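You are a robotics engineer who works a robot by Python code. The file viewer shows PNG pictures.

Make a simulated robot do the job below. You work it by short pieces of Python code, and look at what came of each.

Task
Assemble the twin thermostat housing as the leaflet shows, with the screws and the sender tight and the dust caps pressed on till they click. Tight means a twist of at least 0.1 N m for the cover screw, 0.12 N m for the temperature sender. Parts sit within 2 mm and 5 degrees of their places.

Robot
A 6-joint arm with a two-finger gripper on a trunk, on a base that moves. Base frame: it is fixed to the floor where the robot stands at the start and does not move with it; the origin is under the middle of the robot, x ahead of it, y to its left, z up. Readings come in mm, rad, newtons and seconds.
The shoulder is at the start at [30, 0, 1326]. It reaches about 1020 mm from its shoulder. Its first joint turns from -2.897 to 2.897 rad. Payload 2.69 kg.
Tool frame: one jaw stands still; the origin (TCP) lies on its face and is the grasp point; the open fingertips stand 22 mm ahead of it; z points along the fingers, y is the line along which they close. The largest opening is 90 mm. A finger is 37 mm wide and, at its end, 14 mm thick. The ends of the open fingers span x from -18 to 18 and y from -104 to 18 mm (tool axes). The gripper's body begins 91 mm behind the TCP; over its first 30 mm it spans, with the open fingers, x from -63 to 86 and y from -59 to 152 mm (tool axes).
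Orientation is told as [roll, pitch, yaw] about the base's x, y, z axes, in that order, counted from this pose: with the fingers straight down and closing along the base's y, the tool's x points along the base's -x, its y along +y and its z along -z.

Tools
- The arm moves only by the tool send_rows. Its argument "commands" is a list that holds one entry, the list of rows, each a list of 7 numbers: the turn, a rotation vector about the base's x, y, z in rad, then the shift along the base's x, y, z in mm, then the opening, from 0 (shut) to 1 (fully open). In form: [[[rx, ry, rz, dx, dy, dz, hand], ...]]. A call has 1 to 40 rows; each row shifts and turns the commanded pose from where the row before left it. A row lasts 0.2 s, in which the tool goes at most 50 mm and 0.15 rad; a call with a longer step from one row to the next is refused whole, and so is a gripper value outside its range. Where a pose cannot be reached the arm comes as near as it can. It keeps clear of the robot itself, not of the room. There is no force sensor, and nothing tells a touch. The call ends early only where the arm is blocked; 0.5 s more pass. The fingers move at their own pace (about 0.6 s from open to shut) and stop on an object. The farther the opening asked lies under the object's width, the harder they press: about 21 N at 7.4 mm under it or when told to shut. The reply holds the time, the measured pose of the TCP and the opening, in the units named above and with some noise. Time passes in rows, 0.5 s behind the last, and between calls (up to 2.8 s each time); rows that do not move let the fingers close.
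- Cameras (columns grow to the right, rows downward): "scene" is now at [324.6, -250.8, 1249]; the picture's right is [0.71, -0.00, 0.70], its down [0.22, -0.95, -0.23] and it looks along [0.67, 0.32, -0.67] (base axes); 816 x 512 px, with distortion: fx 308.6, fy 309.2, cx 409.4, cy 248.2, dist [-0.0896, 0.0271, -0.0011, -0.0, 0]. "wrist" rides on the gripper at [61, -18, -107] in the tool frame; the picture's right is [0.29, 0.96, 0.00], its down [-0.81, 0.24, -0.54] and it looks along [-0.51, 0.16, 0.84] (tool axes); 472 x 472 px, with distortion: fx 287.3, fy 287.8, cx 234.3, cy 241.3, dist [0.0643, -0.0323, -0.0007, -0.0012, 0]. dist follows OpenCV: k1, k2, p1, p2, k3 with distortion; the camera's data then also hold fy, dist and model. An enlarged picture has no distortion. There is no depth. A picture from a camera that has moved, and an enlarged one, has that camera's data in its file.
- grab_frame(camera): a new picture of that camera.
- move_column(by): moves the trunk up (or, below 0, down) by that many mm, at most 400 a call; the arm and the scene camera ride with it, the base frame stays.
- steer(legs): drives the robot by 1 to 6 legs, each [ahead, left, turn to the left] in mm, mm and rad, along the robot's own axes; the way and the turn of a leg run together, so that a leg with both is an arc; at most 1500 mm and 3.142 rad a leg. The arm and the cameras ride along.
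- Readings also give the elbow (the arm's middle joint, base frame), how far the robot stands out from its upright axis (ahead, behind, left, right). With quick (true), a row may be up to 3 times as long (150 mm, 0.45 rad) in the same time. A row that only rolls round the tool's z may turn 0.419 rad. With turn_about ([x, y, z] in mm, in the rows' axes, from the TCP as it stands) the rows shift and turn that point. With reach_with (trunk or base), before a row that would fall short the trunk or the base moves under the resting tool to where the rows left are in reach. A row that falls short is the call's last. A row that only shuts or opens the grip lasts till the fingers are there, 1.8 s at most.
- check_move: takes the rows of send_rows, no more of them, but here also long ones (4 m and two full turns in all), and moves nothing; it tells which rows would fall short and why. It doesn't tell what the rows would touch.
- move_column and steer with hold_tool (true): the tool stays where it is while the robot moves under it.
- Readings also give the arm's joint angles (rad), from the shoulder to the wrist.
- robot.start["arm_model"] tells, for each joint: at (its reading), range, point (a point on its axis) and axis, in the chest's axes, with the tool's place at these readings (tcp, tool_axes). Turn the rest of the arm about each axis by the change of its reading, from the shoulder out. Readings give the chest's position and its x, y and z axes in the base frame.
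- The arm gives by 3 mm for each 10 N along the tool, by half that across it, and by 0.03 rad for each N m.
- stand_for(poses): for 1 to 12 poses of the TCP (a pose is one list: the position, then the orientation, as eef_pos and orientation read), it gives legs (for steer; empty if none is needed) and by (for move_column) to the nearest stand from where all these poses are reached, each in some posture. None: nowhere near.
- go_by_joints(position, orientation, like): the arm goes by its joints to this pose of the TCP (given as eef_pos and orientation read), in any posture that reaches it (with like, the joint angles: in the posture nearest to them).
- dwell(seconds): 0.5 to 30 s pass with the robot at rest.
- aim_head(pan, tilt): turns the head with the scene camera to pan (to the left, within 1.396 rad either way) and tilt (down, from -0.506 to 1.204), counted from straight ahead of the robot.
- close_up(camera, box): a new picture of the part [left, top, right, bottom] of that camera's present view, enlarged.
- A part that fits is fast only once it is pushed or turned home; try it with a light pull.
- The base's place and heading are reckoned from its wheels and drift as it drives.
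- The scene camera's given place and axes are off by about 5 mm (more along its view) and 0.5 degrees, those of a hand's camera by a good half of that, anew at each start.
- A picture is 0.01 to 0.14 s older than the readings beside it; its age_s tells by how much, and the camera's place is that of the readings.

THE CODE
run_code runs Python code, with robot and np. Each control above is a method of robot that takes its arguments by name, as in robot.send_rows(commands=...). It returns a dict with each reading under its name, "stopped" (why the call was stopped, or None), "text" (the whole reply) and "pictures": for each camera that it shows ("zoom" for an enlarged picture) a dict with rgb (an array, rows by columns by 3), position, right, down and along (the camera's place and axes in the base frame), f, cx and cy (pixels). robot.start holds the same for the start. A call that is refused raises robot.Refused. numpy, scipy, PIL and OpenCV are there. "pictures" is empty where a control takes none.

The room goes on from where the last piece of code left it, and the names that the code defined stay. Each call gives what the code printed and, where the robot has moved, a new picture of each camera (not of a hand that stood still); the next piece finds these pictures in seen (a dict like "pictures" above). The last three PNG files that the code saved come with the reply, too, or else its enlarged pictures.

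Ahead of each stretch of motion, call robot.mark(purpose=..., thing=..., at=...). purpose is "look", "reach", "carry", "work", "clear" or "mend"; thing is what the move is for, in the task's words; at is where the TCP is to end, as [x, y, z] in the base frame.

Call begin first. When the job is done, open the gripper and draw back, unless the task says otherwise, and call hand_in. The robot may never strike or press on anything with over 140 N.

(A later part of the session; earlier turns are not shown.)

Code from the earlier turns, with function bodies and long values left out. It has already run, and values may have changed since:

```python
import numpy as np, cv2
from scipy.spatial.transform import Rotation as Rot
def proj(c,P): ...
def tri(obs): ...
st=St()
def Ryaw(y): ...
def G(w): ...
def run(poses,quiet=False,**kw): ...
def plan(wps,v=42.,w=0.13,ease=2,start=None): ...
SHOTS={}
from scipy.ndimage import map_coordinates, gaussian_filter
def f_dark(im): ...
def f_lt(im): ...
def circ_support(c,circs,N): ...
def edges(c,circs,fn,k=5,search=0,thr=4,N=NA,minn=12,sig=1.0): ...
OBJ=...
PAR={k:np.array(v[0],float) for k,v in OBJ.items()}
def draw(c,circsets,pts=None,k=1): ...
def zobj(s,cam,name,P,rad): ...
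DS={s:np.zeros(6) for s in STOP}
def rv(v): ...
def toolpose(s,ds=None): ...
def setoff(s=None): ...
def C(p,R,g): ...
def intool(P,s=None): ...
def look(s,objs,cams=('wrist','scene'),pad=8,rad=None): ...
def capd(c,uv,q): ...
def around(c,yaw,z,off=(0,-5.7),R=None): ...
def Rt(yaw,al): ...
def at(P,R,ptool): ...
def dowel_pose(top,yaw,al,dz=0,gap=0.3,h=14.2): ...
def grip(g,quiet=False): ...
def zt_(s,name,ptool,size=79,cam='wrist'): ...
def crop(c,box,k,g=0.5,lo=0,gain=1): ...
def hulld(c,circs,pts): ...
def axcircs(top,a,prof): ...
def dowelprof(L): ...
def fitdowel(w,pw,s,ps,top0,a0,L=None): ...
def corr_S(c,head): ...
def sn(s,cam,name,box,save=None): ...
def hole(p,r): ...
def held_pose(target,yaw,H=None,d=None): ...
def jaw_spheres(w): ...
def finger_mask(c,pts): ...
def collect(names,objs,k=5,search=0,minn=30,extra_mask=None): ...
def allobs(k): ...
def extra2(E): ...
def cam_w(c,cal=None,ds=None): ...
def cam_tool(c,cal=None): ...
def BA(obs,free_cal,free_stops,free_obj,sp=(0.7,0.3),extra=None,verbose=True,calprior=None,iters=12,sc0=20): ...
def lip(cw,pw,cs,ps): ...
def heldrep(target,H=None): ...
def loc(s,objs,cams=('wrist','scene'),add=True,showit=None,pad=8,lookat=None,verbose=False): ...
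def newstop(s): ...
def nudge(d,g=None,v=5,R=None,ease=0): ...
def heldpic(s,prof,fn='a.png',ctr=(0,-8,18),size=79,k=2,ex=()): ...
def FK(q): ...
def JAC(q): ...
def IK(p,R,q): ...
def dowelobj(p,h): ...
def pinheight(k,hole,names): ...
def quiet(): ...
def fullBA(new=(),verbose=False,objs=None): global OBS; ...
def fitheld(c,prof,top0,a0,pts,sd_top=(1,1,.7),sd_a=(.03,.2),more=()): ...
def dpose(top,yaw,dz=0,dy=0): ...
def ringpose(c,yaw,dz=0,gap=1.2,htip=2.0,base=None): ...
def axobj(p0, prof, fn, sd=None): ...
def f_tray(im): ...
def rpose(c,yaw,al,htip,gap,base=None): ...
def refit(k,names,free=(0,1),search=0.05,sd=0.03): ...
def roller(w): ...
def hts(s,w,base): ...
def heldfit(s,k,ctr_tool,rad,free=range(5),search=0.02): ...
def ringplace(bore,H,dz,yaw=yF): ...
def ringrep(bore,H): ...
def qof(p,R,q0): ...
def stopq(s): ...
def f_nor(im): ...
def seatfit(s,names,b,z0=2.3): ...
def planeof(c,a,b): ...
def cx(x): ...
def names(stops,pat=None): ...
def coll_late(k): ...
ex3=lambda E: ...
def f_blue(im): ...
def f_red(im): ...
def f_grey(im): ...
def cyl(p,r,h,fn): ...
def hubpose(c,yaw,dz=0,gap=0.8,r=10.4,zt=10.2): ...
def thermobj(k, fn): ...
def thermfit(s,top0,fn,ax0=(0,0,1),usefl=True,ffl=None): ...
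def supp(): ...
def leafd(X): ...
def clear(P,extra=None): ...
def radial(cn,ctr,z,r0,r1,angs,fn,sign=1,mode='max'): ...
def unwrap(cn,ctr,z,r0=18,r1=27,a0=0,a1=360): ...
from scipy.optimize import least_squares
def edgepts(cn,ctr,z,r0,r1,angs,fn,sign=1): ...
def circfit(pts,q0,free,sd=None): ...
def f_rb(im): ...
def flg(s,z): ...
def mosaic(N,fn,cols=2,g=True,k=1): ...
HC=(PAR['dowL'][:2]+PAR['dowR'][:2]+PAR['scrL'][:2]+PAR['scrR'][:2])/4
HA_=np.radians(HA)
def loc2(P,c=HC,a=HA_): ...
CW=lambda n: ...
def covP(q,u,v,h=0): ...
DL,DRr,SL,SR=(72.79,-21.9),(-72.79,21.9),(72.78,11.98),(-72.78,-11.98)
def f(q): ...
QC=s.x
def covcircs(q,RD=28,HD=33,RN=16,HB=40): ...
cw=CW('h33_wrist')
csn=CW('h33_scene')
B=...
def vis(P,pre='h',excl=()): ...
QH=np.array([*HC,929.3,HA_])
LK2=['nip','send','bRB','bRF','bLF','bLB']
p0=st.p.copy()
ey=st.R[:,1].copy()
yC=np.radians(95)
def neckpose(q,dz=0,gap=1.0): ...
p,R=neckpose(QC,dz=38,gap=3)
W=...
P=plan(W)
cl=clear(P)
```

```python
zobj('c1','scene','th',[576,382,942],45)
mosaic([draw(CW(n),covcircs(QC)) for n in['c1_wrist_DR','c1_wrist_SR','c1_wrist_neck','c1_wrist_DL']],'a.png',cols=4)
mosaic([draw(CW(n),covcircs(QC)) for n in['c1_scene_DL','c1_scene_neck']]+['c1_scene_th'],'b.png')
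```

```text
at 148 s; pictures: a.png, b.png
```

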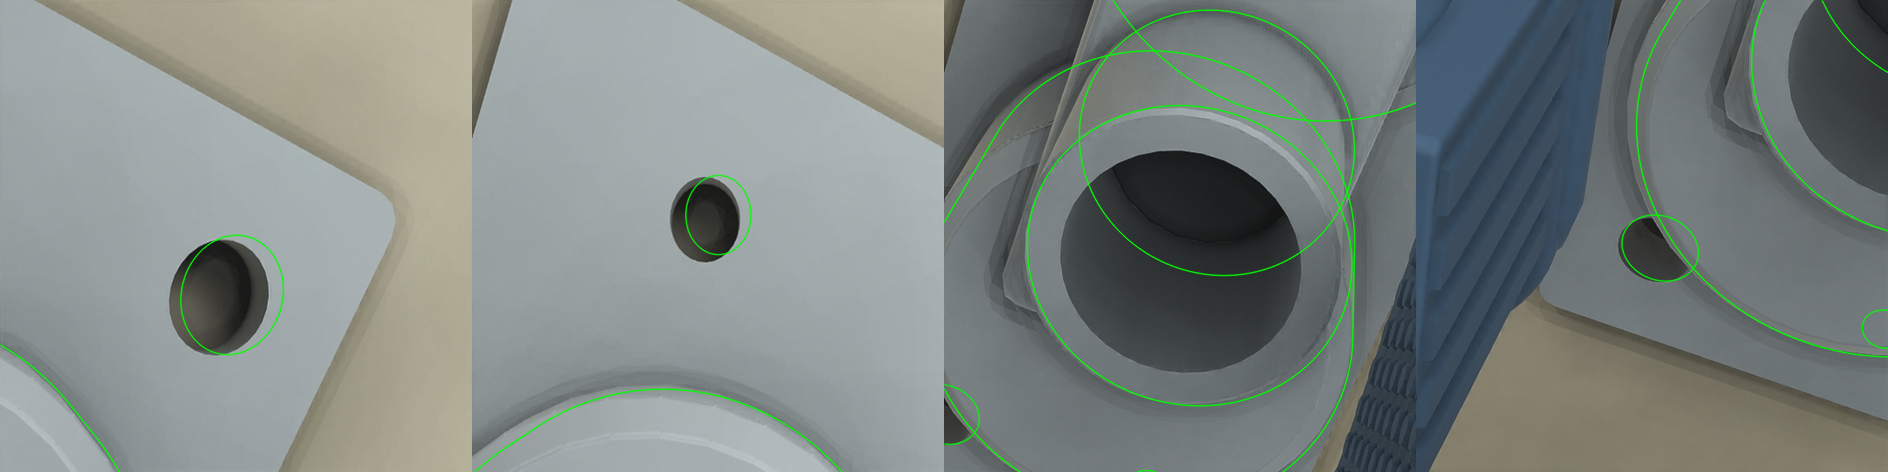

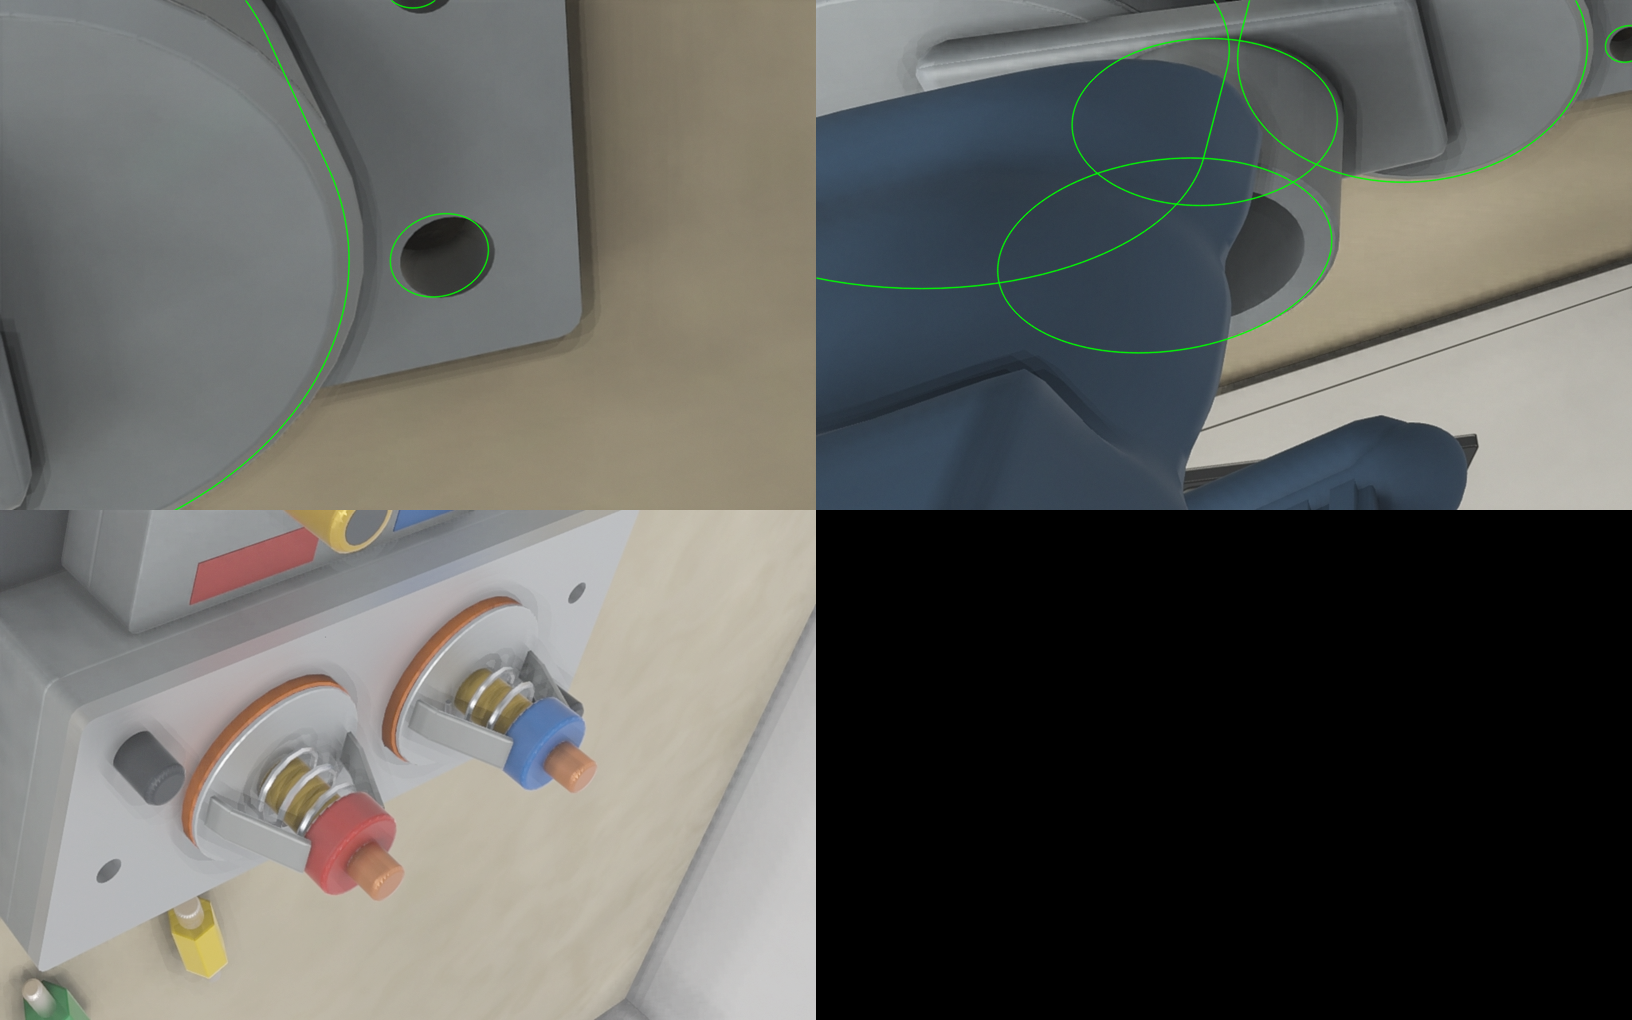

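```python
CF={'DL':[*DL,0,5.3],'DR':[*DRr,0,5.3],'SL':[*SL,0,3.4],'SR':[*SR,0,3.4],'neck':[0,0,72.8,12.2]}
def covR(q): return rv(np.array([q[4],q[5],0])/100)@rv(np.array([0,0,q[3]/100+HA_]))
def covC(q,k,F=None):
    u,v,h,r=(F or CF)[k];R=covR(q);return [(*(q[:3]+R@[u,v,h]),r,(R[:,0],R[:,1]))]
def covfit(s,q0,take=True,keys=('DL','DR','SL','SR','neck'),shape=False,sdt=1.0,search=0.02,showit=True):
    q=np.array(q0,float);N=[]
    for cam,ks in(('wrist',('DR','SR','neck')),('scene',('DL','SL','neck'))):
        for k in ks:
            if k not in keys: continue
            if take: zobj(s,cam,k,covC(q,k)[0][:3],CF[k][3]+6)
            if f'{s}_{cam}_{k}' in SHOTS: N.append((f'{s}_{cam}_{k}',k))
    F={k:list(v) for k,v in CF.items()};x=np.r_[q,CF['DL'][3],CF['SL'][3],CF['neck'][2],CF['neck'][3]];x0=x.copy()
    def mk(x):
        F['DL'][3]=F['DR'][3]=x[6];F['SL'][3]=F['SR'][3]=x[7];F['neck'][2]=x[8];F['neck'][3]=x[9];return F
    sd=np.r_[5,5,3,5,sdt,sdt,[0.5 if shape else 0.005]*4]
    for kk,se in((6,search),(6,0),(3.5,0)):
        ob=[]
        for n,k in N:
            c=CW(n);e=edges(c,covC(x,k,mk(x)),f_dark,k=kk,search=int(c['f']*se),minn=12)
            if e is None: continue
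            m=~finger_mask(SHOTS[n],e[0])
            if m.sum()>10: ob.append((n,k,c,e[0][m],e[1][m]))
        res=lambda x:[circ_support(c,covC(x,k,mk(x)),nn)[0]-(pp*nn).sum(1) for n,k,c,pp,nn in ob]
        x=least_squares(lambda x:np.r_[np.concatenate(res(x))/3,(x-x0)/sd],x,loss='soft_l1',f_scale=0.4,diff_step=None,x_scale=1.0).x
    print([(o[0].split('_',1)[1],len(r),round(float(np.median(np.abs(r))),1)) for o,r in zip(ob,res(x))],x)
    if shape: CF.update(mk(x))
    if showit: mosaic([draw(c,[covC(x,k,mk(x))],pp[::2])[:, :][:472,(c['rgb'].shape[1]-472)//2:(c['rgb'].shape[1]+472)//2] for n,k,c,pp,nn in ob],'a.png',cols=3)
    return x[:6]
q1=covfit('c1',[*QC[:3],0,0,0],take=False,shape=True,sdt=0.2)
print(intool(covC(q1,'neck')[0][:3]))
```

```text
[('wrist_DR', 90, 0.2), ('wrist_SR', 90, 0.3), ('wrist_neck', 90, 0.0), ('scene_DL', 90, 0.0), ('scene_SL', 90, 0.0), ('scene_neck', 36, 0.0)] [431.49 119.   890.29   0.33   0.01  -0.2    5.24   3.55  72.65  11.92]
[ -0.7  -20.36  31.92]
at 148 s; pictures: a.png
```

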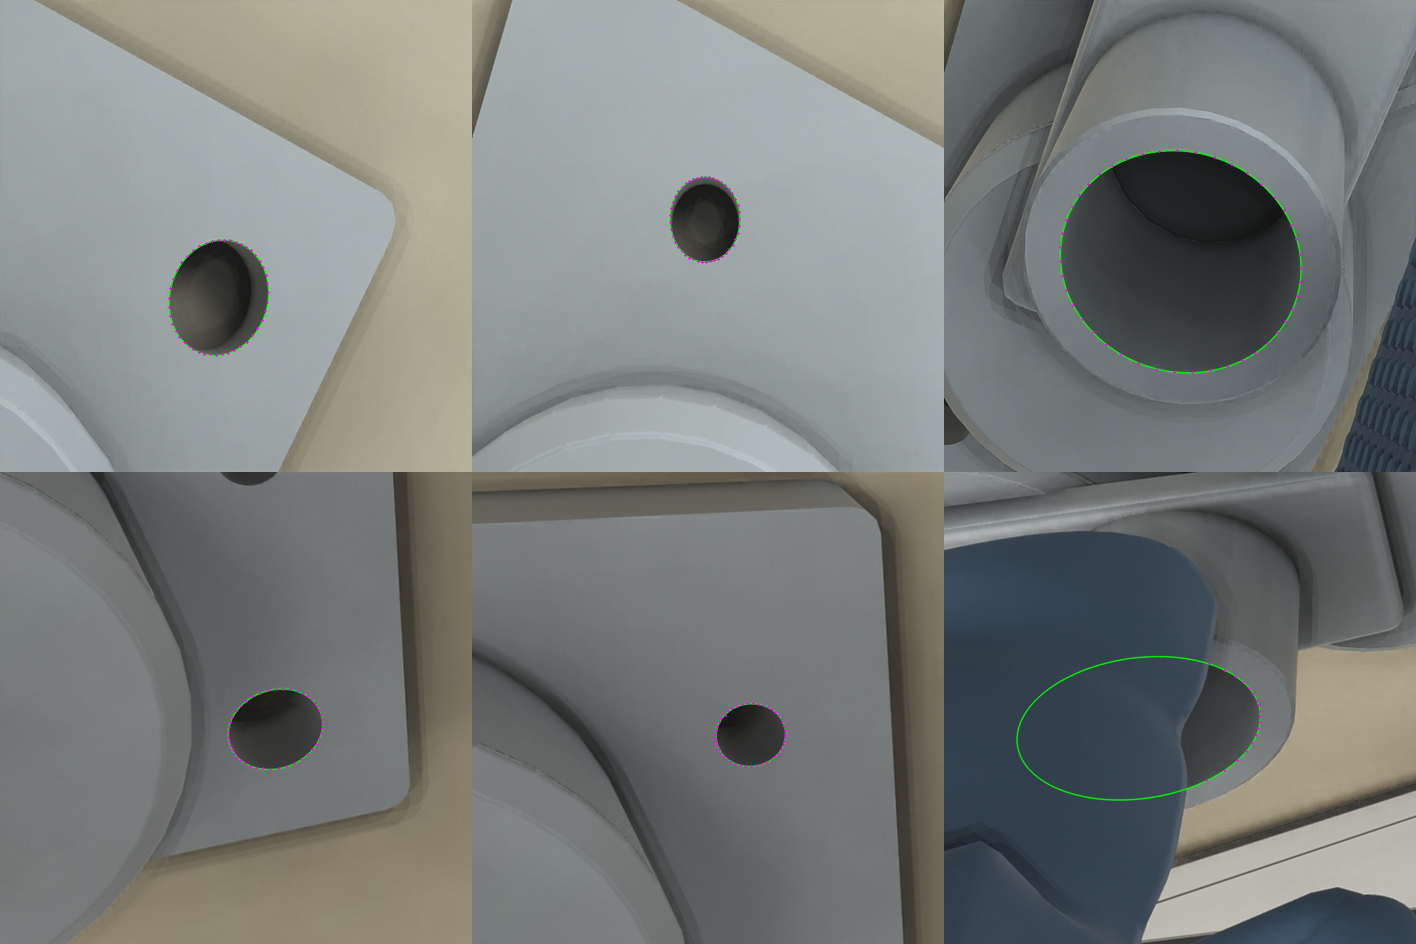

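```python
setoff()
p,R=at(covC(q1,'neck')[0][:3],Ryaw(yC),[0,-17.3,-5.5])
robot.mark(purpose='reach',thing='cover',at=[float(x) for x in p])
run(plan([C(p,R,G(37))],v=16,ease=1))
look('c2',[]);q2=covfit('c2',q1,sdt=0.3);print(intool(covC(q2,'neck')[0][:3]))
```

```text
true [411.16 116.41 994.88] [0.001, -0.0005, 1.663] cmd-true [ 0.92 -0.2  -1.94] [-2.37 -1.05  0.1 ]
t 149.5 cmd [415.03 117.28 955.51] [-0.001, 0.002, 1.658] meas [414.8, 118.5, 955.9] [0.0, 0.001, 1.659] err [-0.23  1.22  0.39] w 36.2 chest [4.4, 0.8, 1325.7] J [-0.3, 0.845, 0.0, 2.217, -0.023, 0.077, -1.335]
[('wrist_DR', 90, 0.0), ('wrist_SR', 90, 0.0), ('wrist_neck', 86, 0.0), ('scene_DL', 90, 0.3), ('scene_SL', 90, 0.0)] [431.34 118.62 890.5    0.18  -0.09  -0.25   5.24   3.55  72.65  11.92]
[  1.15 -17.78  -7.4 ]
at 150 s; pictures: scene, wrist, a.png
```

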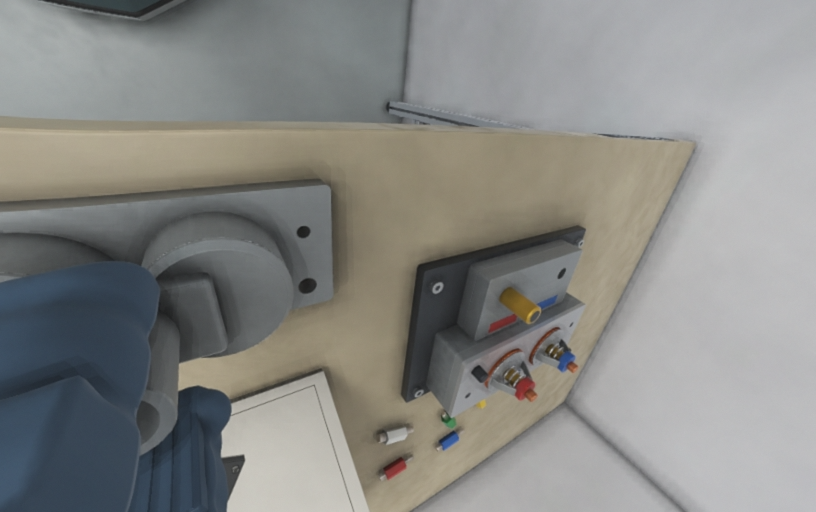

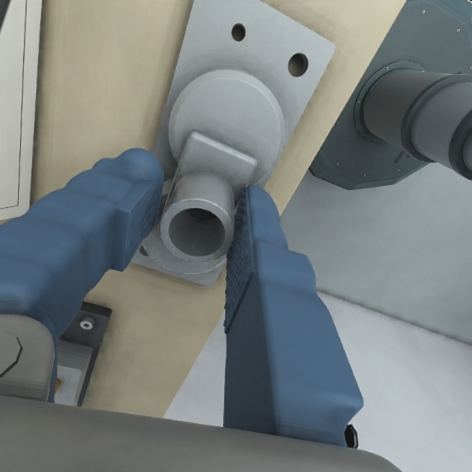

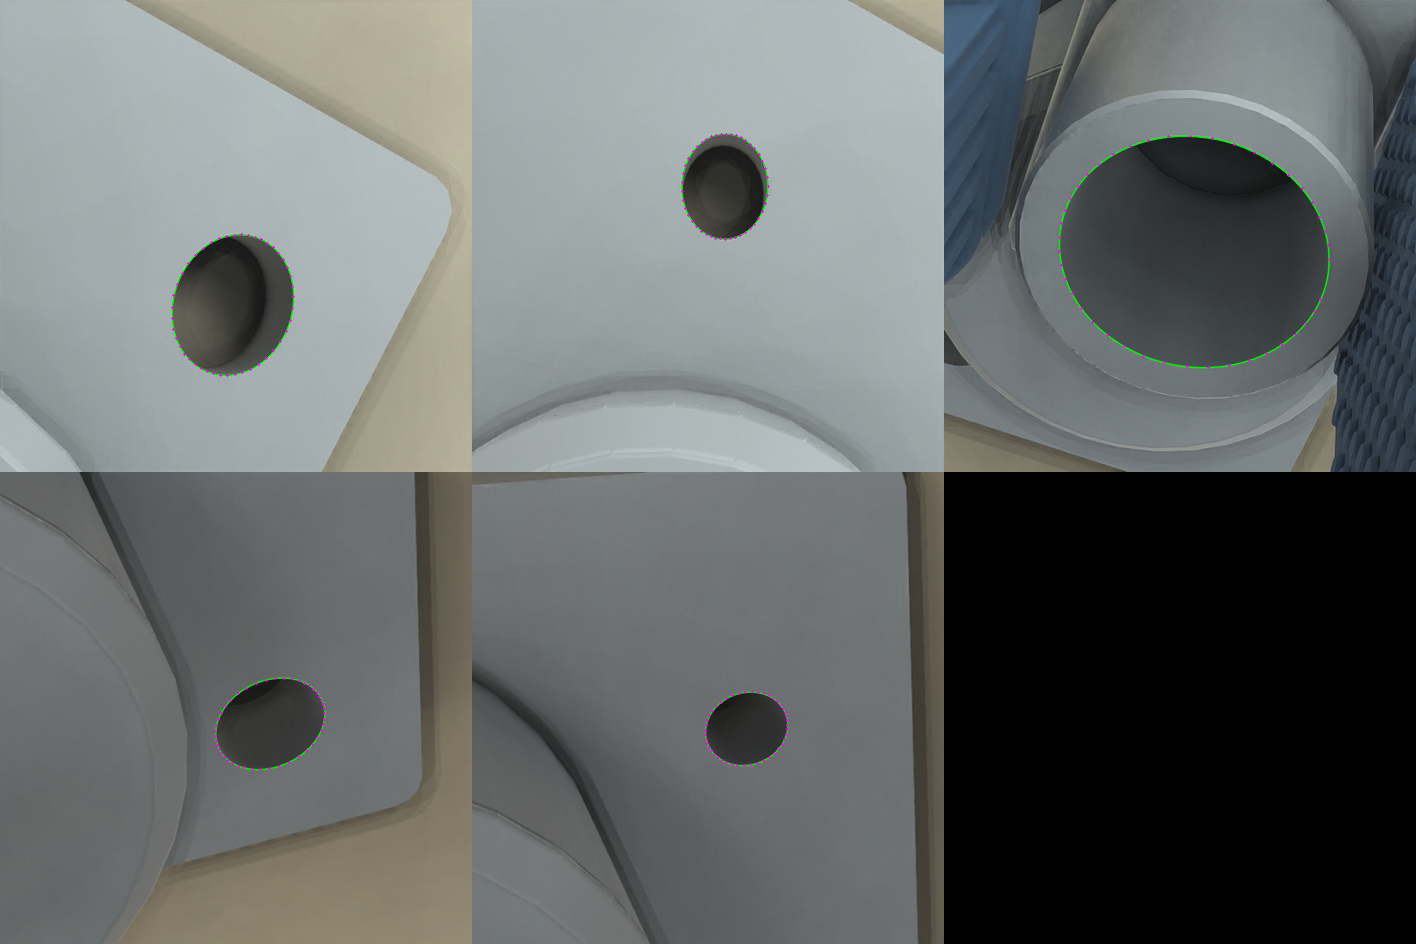

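```python
ey=st.R[:,1].copy();ex=st.R[:,0].copy()
tgt=st.p-ey*1.3+ex*0.6
robot.mark(purpose='reach',thing='cover',at=[float(x) for x in tgt])
r=run([(tgt,st.R,G(35)),(tgt,st.R,G(20))])
if 28<r['width']<34:
    g=G(20);p0=st.p.copy();st.dp=np.array([0.5,-0.3,-2.]);st.dR=rv(np.array([-2,0,3.])/1000)
    p,R=at([*HC,929.3+12+72.65+47],Ryaw(yC),[0.5,-16.3,-7.4])
    CB=np.array([[x,y-16,78] for x in(-92,0,92) for y in(-45,45)])
    W=[(p0+[0,0,20],st.R,g),(p0+[22,50,82],R,g),([520,305,1062],R,g),C(p,R,g)]
    P=plan(W,v=34);cl=clear(P,CB);print(len(P),cl,[(int(x[0][1]),int(x[0][2]-77)) for x in P])
    if min(cl)>8:
        robot.mark(purpose='carry',thing='cover',at=[float(x) for x in P[-1][0]])
        run(P)
        o=loc('c3',LK2+['pinR','pinL'])
        pt,Rt_=toolpose('c3');q3=covfit('c3',[*(pt+Rt_@[0.5,-16.3,65.25]),0,0,0]);print(intool(covC(q3,'neck')[0][:3]),q3[:3]-[*HC,941.3])
```

```text
t 150.5 cmd [416.38 116.8  955.51] [-0.001, 0.002, 1.658] meas [415.6, 118.1, 955.2] [0.0, 0.002, 1.652] err [-0.78  1.3  -0.31] w 31.3 chest [4.2, 0.8, 1325.7] J [-0.298, 0.845, 0.0, 2.213, -0.024, 0.082, -1.328]
13 [38, 49, 55, 55, 48, 37, 25, 12, 2, 31, 59, 80, 85] [(116, 886), (119, 910), (135, 937), (159, 956), (186, 967), (213, 974), (240, 979), (268, 983), (296, 984), (324, 984), (352, 980), (373, 976), (380, 974)]
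at 151 s; pictures: scene, wrist
```

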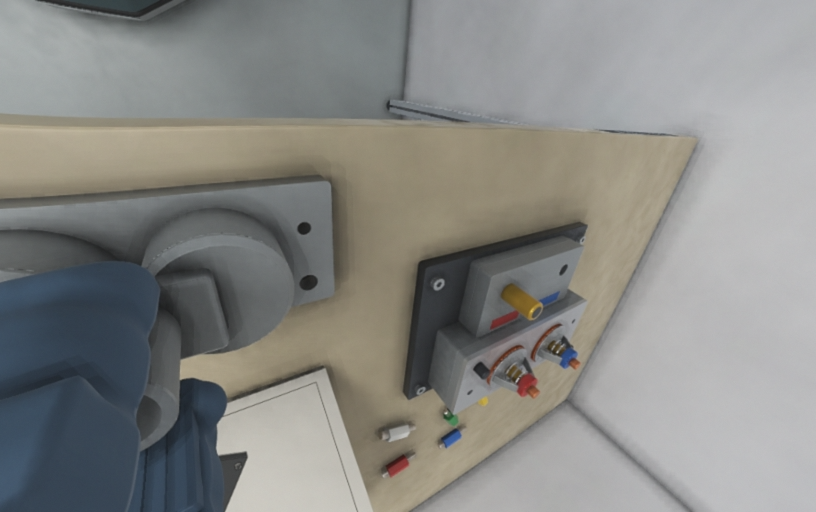

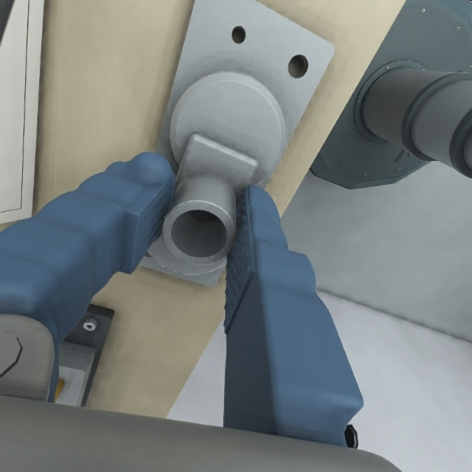

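```python
look('c2b',[]);q2=covfit('c2b',q2,sdt=0.5,showit=False);nk=intool(covC(q2,'neck')[0][:3]);print(nk)
p,R=at([*HC,929.3+12+72.65+47],Ryaw(yC),nk)
W=[(p0+[0,0,20],st.R,g),(p0+[14,52,82],R,g),([492,318,1064],R,g),C(p,R,g)]
P=plan(W,v=34);cl=clear(P,CB);print(len(P),cl,[(int(x[0][1]),int(x[0][2]-77)) for x in P])
if min(cl)>15:
    robot.mark(purpose='carry',thing='cover',at=[float(x) for x in P[-1][0]])
    run(P)
    o=loc('c3',LK2+['pinR','pinL'])
    pt,Rt_=toolpose('c3');q3=covfit('c3',[*(pt+Rt_@(nk+[0,0,72.65])),0,0,0]);print(intool(covC(q3,'neck')[0][:3]),q3[:3]-[*HC,941.3])
```

```text
[('wrist_DR', 90, 0.2), ('wrist_SR', 90, 0.2), ('wrist_neck', 78, 0.1), ('scene_DL', 90, 0.1), ('scene_SL', 90, 0.0)] [430.2  118.58 889.63   0.31  -0.03  -0.19   5.24   3.55  72.65  11.92]
[  0.33 -16.73  -6.8 ]
13 [38, 49, 58, 61, 58, 52, 45, 35, 29, 46, 68, 82, 85] [(116, 886), (119, 911), (137, 938), (163, 957), (193, 968), (223, 976), (254, 981), (284, 985), (313, 986), (339, 985), (361, 981), (376, 976), (380, 975)]
t 153.6 cmd [ 560.18  380.78 1052.15] [0.0, 0.002, 1.661] meas [559.4, 381.2, 1055.6] [0.001, -0.005, 1.658] err [-0.78  0.42  3.45] w 31.3 chest [4.9, 3.5, 1325.6] J [-0.623, 0.948, 0.0, 1.4, 0.005, 0.789, -1.038]
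good pts 270 in 3 poor [('wrist_pinR', 'pinR', 16, 1.6), ('scene_send', 'send', 88, 1.7)] DS [-0.04 -0.44 -0.64  0.07  0.22 -0.01]
true [ 558.88  380.82 1055.22] [0.0014, -0.0029, 1.6593] cmd-true [ 1.3  -0.04 -3.07] [-4.79 -1.67  1.75]
[('wrist_DR', 70, 0.2), ('wrist_SR', 79, 0.0), ('wrist_neck', 78, 0.0), ('scene_DL', 77, 0.1), ('scene_SL', 86, 0.2)] [575.52 382.32 989.2    0.44   0.54   0.13   5.24   3.55  72.65  11.92]
[  0.35 -16.76  -6.65] [-0.85  0.11 47.9 ]
at 154 s; pictures: scene, wrist, a.png
```

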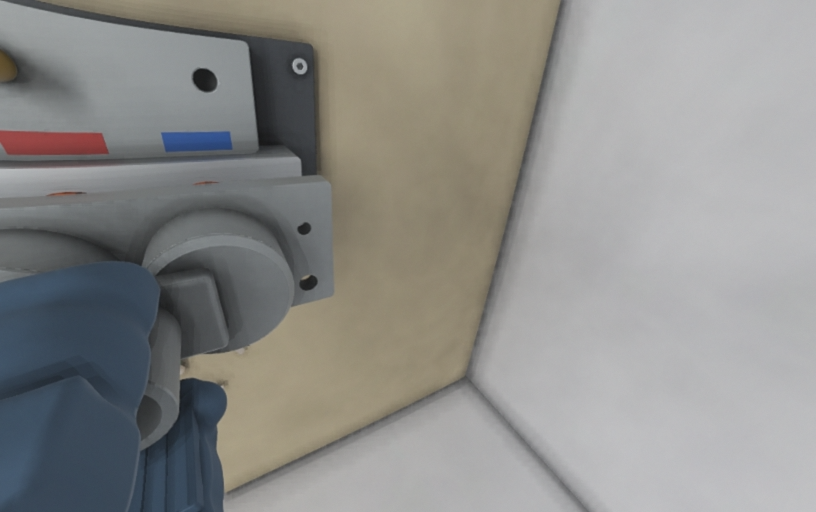

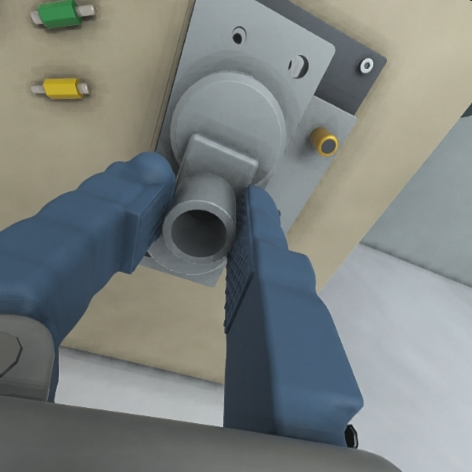

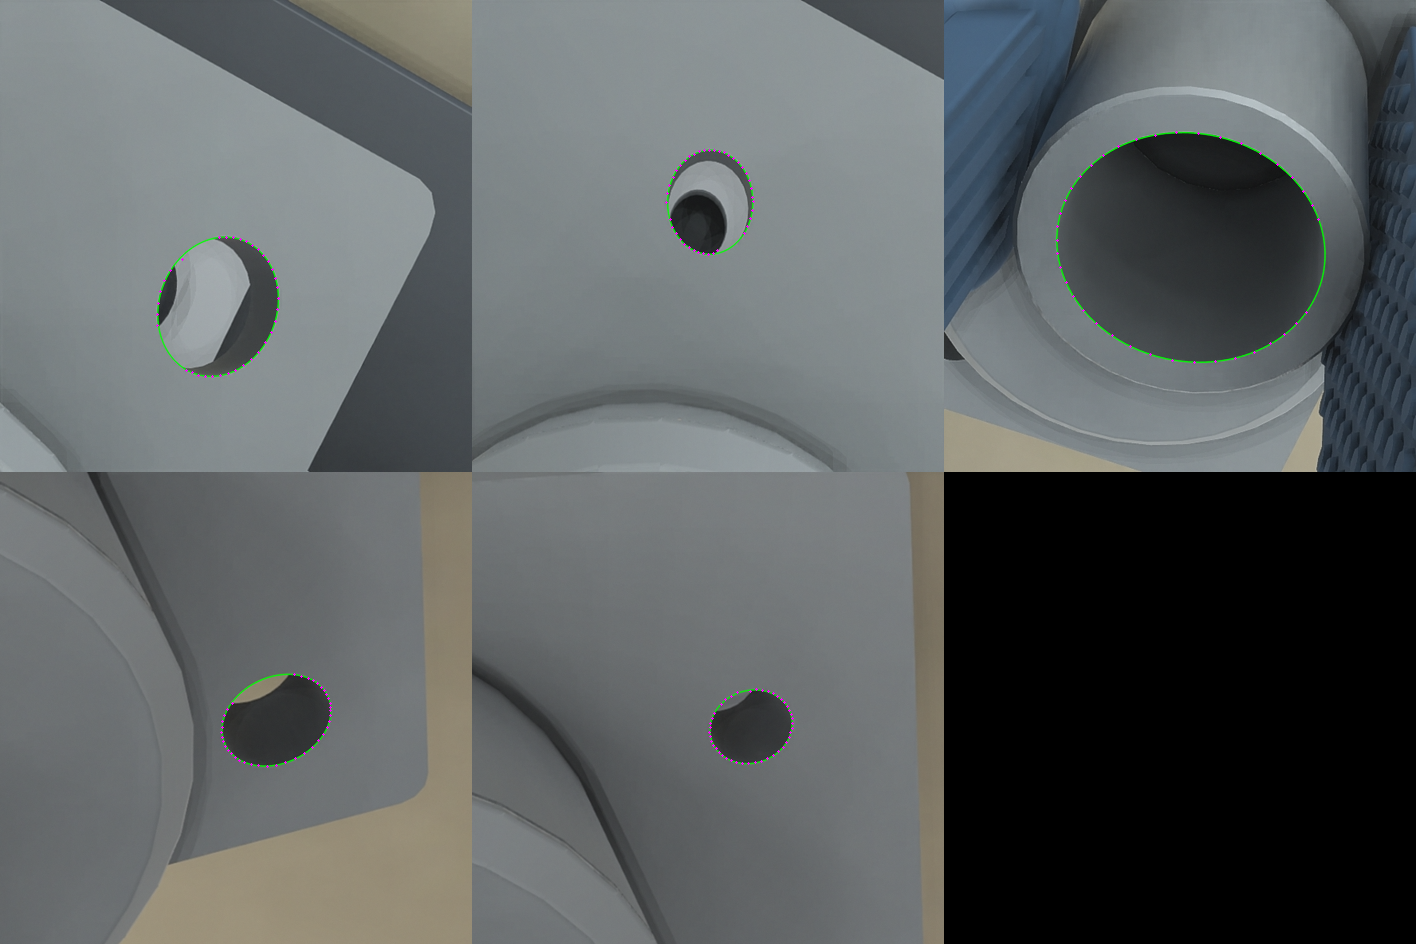

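```python
def flT(s,q):
    out=[]
    for n,k in((s+'_wrist_DR','DR'),(s+'_scene_DL','DL'),(s+'_wrist_SR','SR')):
        c=CW(n);F=gaussian_filter(f_lt(c['rgb']),1);sc=[]
        for T in np.arange(8,14,.1):
            u,v,h,r=CF[k];R=covR(q);t=np.radians(np.arange(0,360,4.));e=np.c_[np.cos(t),np.sin(t),0*t]@R.T;c0=q[:3]+R@[u,v,-T]
            m=(e@(c0-c['position']))>0.5*np.linalg.norm((c0-c['position'])[:2])
            a=proj(c,c0+e[m]*(r-.15));b=proj(c,c0+e[m]*(r+.15));sc.append(np.median(map_coordinates(F,a.T[::-1],order=1)-map_coordinates(F,b.T[::-1],order=1)))
        out.append(round(8+.1*np.argmax(sc),1))
    return out
print(flT('c3',q3))
def covcmd(q,h,T=12.,gain=1.):
    """command that puts the cover level, on its place, with its underside h above the housing"""
    Rc=covR(q);Q=rv(np.array([0,0,HA_]))@Rc.T;pt,_=toolpose(st.stop)
    Q=rv(Rot.from_matrix(Q).as_rotvec()*gain)
    pn=np.array([*HC,929.3+T+h])+Q@(pt-q[:3]);return st.p+(pn-pt),Q@st.R
p,R=covcmd(q3,13.5)
robot.mark(purpose='carry',thing='cover',at=[float(x) for x in p])
run(plan([(np.r_[p[:2],st.p[2]-10],R,st.g),(p,R,st.g)],v=10,ease=1))
def covstep(s):
    o=loc(s,LK2)
    pt,Rt_=toolpose(s);q=covfit(s,[*(pt+Rt_@(nk+[0,0,72.65])),0,0,0],search=0.01);print(intool(covC(q,'neck')[0][:3]),q[:3]-[*HC,941.3])
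    for k,kk in(('DL','pinL'),('DR','pinR')): print(k,(q[:3]+covR(q)@[*CF[k][:2],-12]-PAR[kk][:3]))
    return q
q4=covstep('c4')
```

```text
[np.float64(13.3), np.float64(11.9), np.float64(11.8)]
t 155.2 cmd [ 560.94  381.09 1017.74] [-0.001, 0.007, 1.657] meas [561.4, 382.6, 1019.1] [-0.001, 0.005, 1.652] err [0.46 1.51 1.36] w 31.3 chest [5.1, 3.7, 1325.6] J [-0.627, 1.011, 0.0, 1.381, -0.007, 0.747, -1.021]
good pts 270 in 3 poor [('scene_send', 'send', 88, 1.5)] DS [ 0.01 -0.12 -0.02 -0.25  0.19 -0.42]
true [ 559.59  381.53 1020.23] [-0.0008, 0.0047, 1.6526] cmd-true [ 1.35 -0.43 -2.49] [-2.73 -0.09  4.08]
[('wrist_DR', 90, 0.0), ('wrist_SR', 90, 0.2), ('wrist_neck', 78, 0.0), ('scene_DL', 90, 0.2), ('scene_SL', 90, 0.2)] [576.41 382.43 954.22  -0.3   -0.19  -0.13   5.24   3.55  72.65  11.92]
[  0.36 -16.76  -6.63] [ 0.04  0.22 12.92]
DL [0.27 0.12 2.96]
DR [-0.16  0.26  2.89]
at 155 s; pictures: scene, wrist, a.png
```

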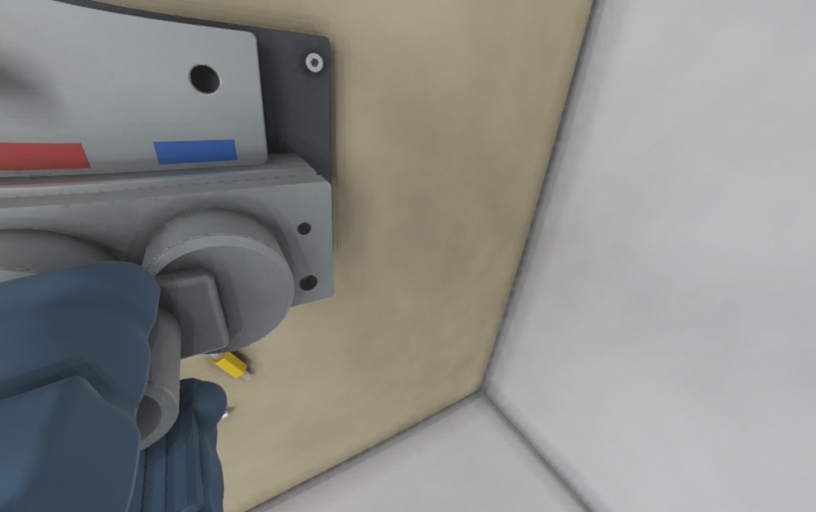

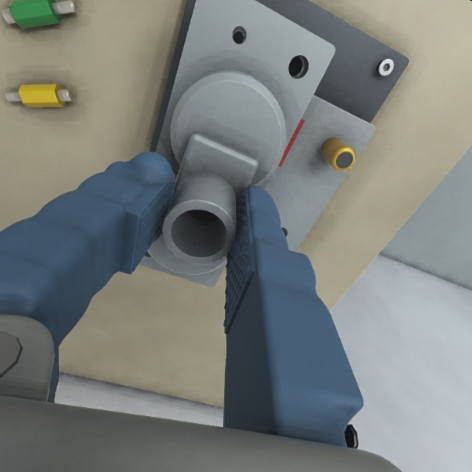

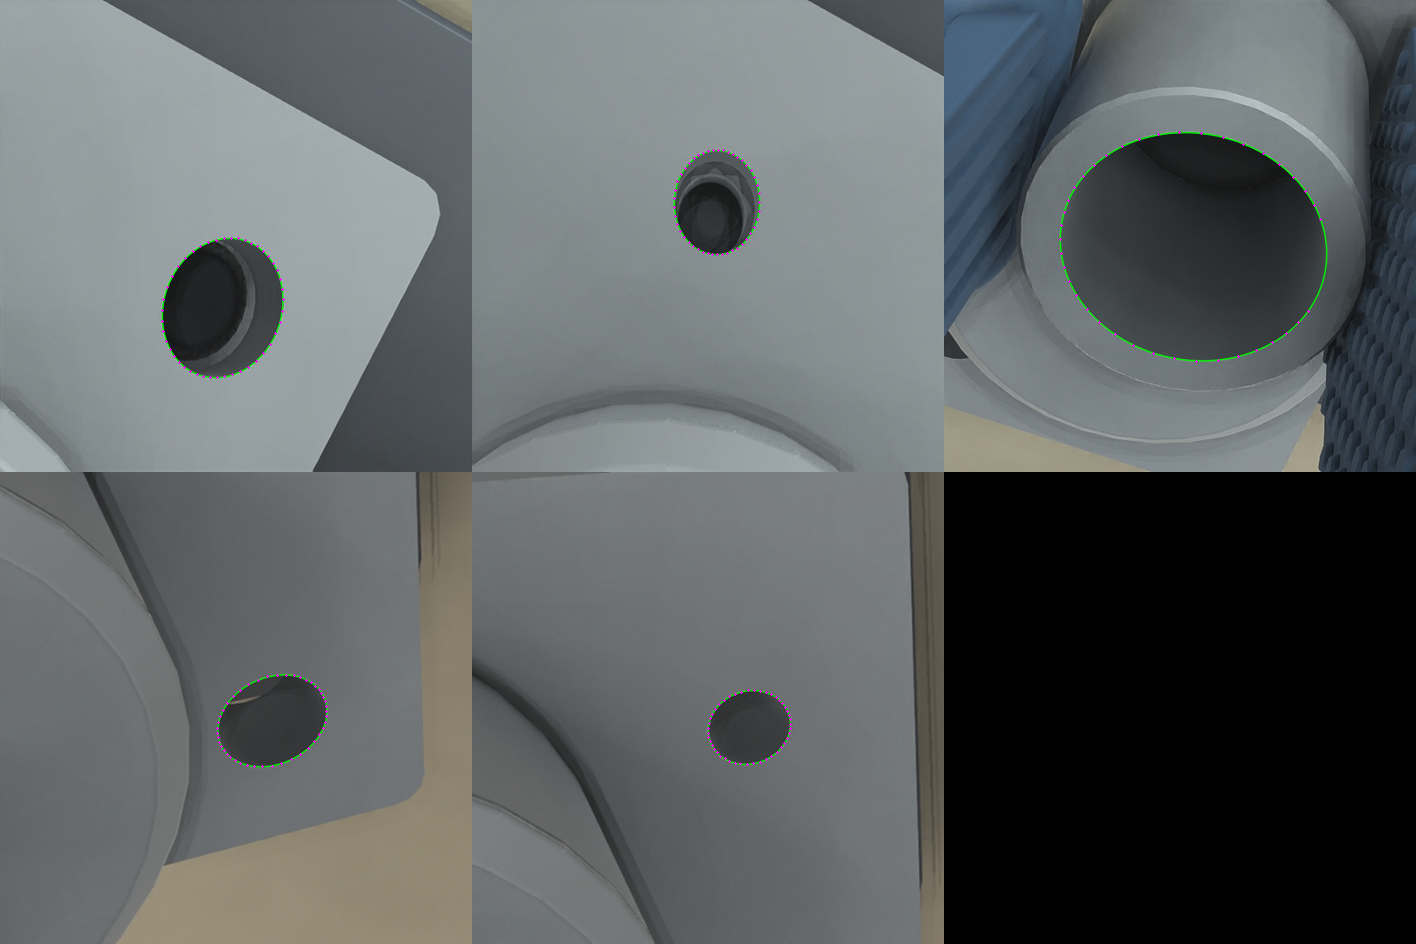

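```python
tgt=st.p+[0,-0.1,-7]
robot.mark(purpose='carry',thing='cover',at=[float(x) for x in tgt])
run(plan([(tgt,st.R,st.g)],v=2.4,ease=0))
q5=covstep('c5')
```

```text
t 156.2 cmd [ 560.94  380.99 1010.74] [-0.001, 0.007, 1.657] meas [560.1, 382.0, 1011.6] [0.001, 0.005, 1.652] err [-0.84  1.01  0.86] w 31.3 chest [5.1, 3.7, 1325.6] J [-0.627, 1.023, 0.0, 1.379, -0.007, 0.737, -1.021]
good pts 286 in 4 poor [('scene_send', 'send', 85, 1.7)] DS [-0.17 -0.23  0.34 -0.26  0.13 -0.01]
true [ 559.37  381.53 1013.08] [-0.0004, 0.0052, 1.6524] cmd-true [ 1.56 -0.54 -2.34] [-2.28 -0.43  4.29]
[('wrist_DR', 90, 0.0), ('wrist_SR', 89, 0.2), ('wrist_neck', 78, 0.0), ('scene_DL', 90, 0.2), ('scene_SL', 90, 0.3)] [576.17 382.39 947.08  -0.33  -0.24  -0.09   5.24   3.55  72.65  11.92]
[  0.37 -16.76  -6.63] [-0.19  0.18  5.78]
DL [ 0.05  0.07 -4.23]
DR [-0.41  0.23 -4.22]
at 156 s; pictures: scene, wrist, a.png
```

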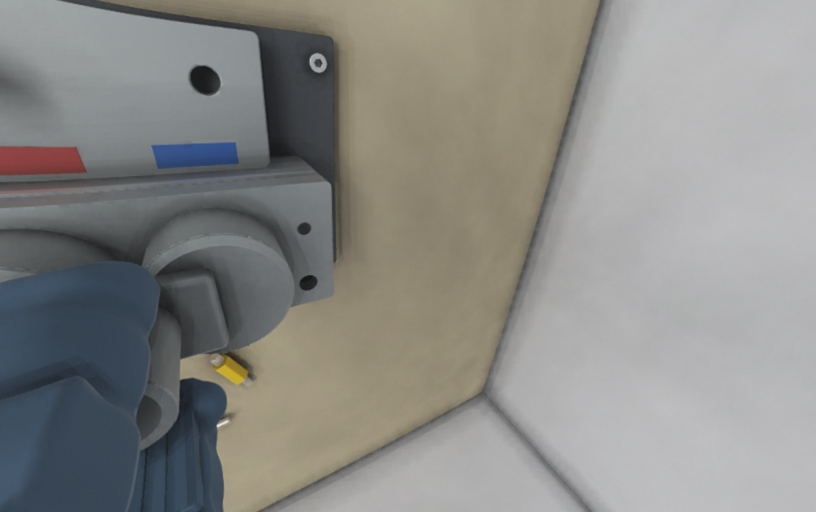

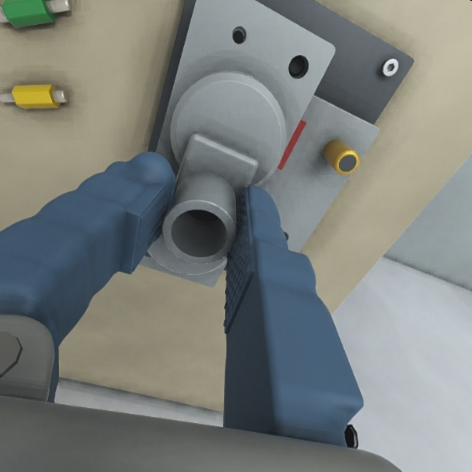

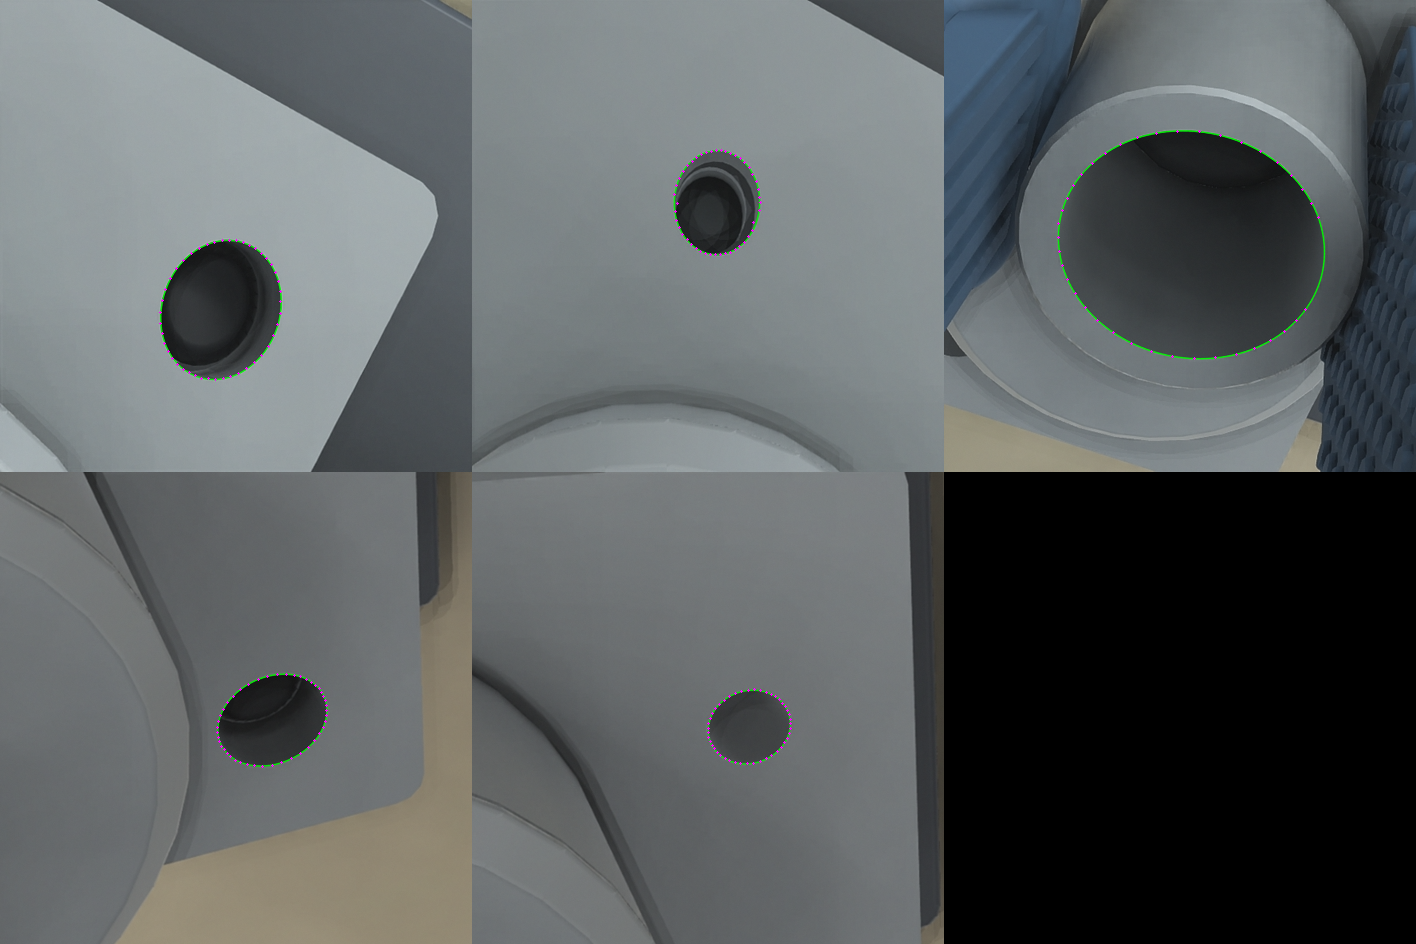

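```python
tgt=st.p+[0,0,-9.5]
robot.mark(purpose='work',thing='cover',at=[float(x) for x in tgt])
run(plan([(tgt,st.R,st.g)],v=2.4,ease=0))
q6=covstep('c6')
```

```text
t 157.1 cmd [ 560.94  380.99 1001.24] [-0.001, 0.007, 1.657] meas [561.3, 381.7, 1007.7] [-0.003, 0.005, 1.653] err [0.36 0.71 6.46] w 31.3 chest [5.0, 2.6, 1324.9] J [-0.627, 1.037, 0.0, 1.37, -0.009, 0.733, -1.019]
good pts 289 in 4 poor [('scene_send', 'send', 85, 1.2), ('scene_bLB', 'bLB', 17, 0.8)] DS [-0.19 -0.63 -0.32 -0.35  0.25 -0.36]
true [ 559.6   381.09 1007.44] [-0.0013, 0.0047, 1.6526] cmd-true [ 1.34 -0.1  -6.2 ] [-2.8   0.48  4.09]
[('wrist_DR', 87, 0.2), ('wrist_SR', 90, 0.2), ('wrist_neck', 78, 0.1), ('scene_DL', 90, 0.2), ('scene_SL', 86, 0.2)] [576.4  382.1  941.47  -0.36   0.06  -0.14   5.24   3.55  72.65  11.92]
[  0.43 -16.74  -6.65] [ 0.03 -0.11  0.17]
DL [ 0.31 -0.19 -9.61]
DR [ -0.21  -0.02 -10.05]
at 157 s; pictures: scene, wrist, a.png
```

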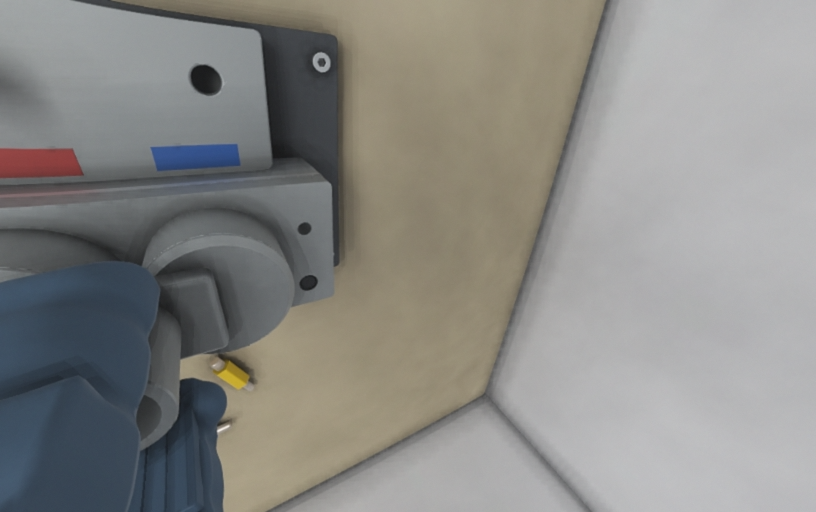

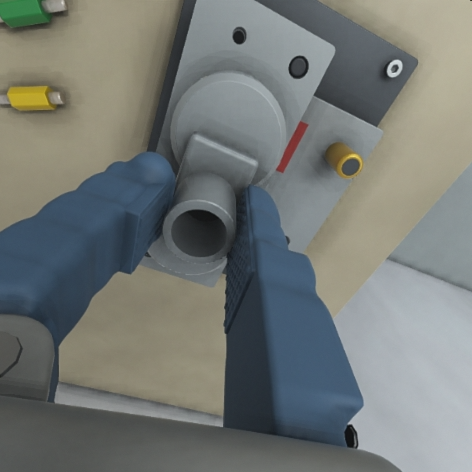

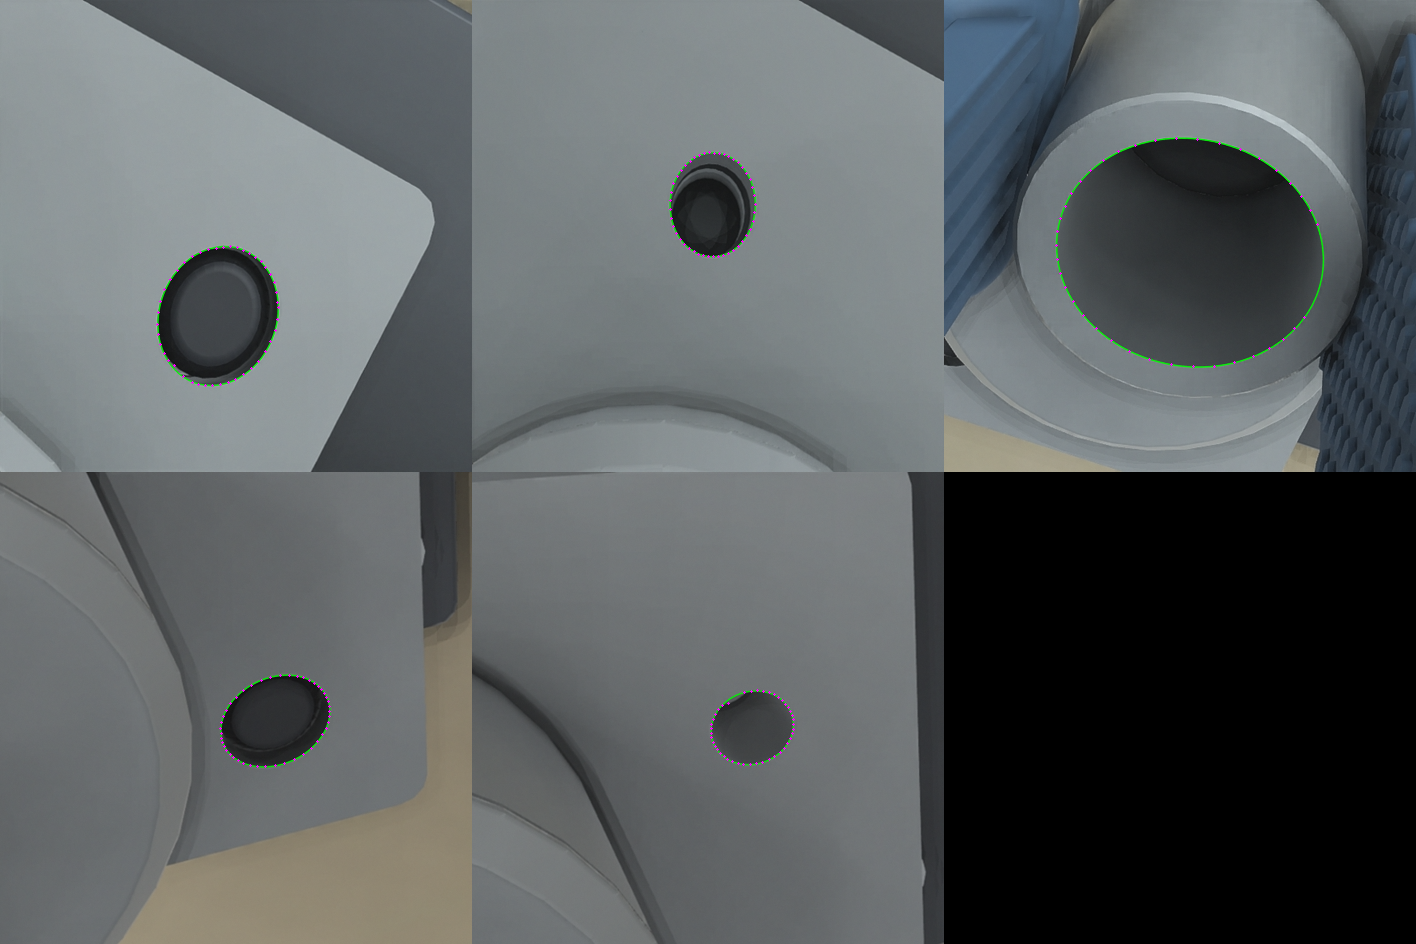

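```python
zobj('c6','scene','seam',covP(QH,55,34,3),18)
N=[n for n in SHOTS if n.endswith(('_scr','_snd'))];print(N)
mosaic([n for n in N if n.endswith('_scr')]+['c6_scene_seam'],'a.png')
mosaic([n for n in N if n.endswith('_snd')],'b.png')
mosaic(['h1_scene_drv','h1_scene_drvtip','h11_scene_drv','h11_scene_drvtip','h12_scene_drv','m1_scene_02'],'c.png')
```

```text
['t1_scene_scr', 't1_scene_snd', 't4_wrist_scr', 't8_scene_scr', 't8_scene_snd', 't8_wrist_snd', 't12_scene_scr', 't12_scene_snd']
at 157 s; pictures: a.png, b.png, c.png
```

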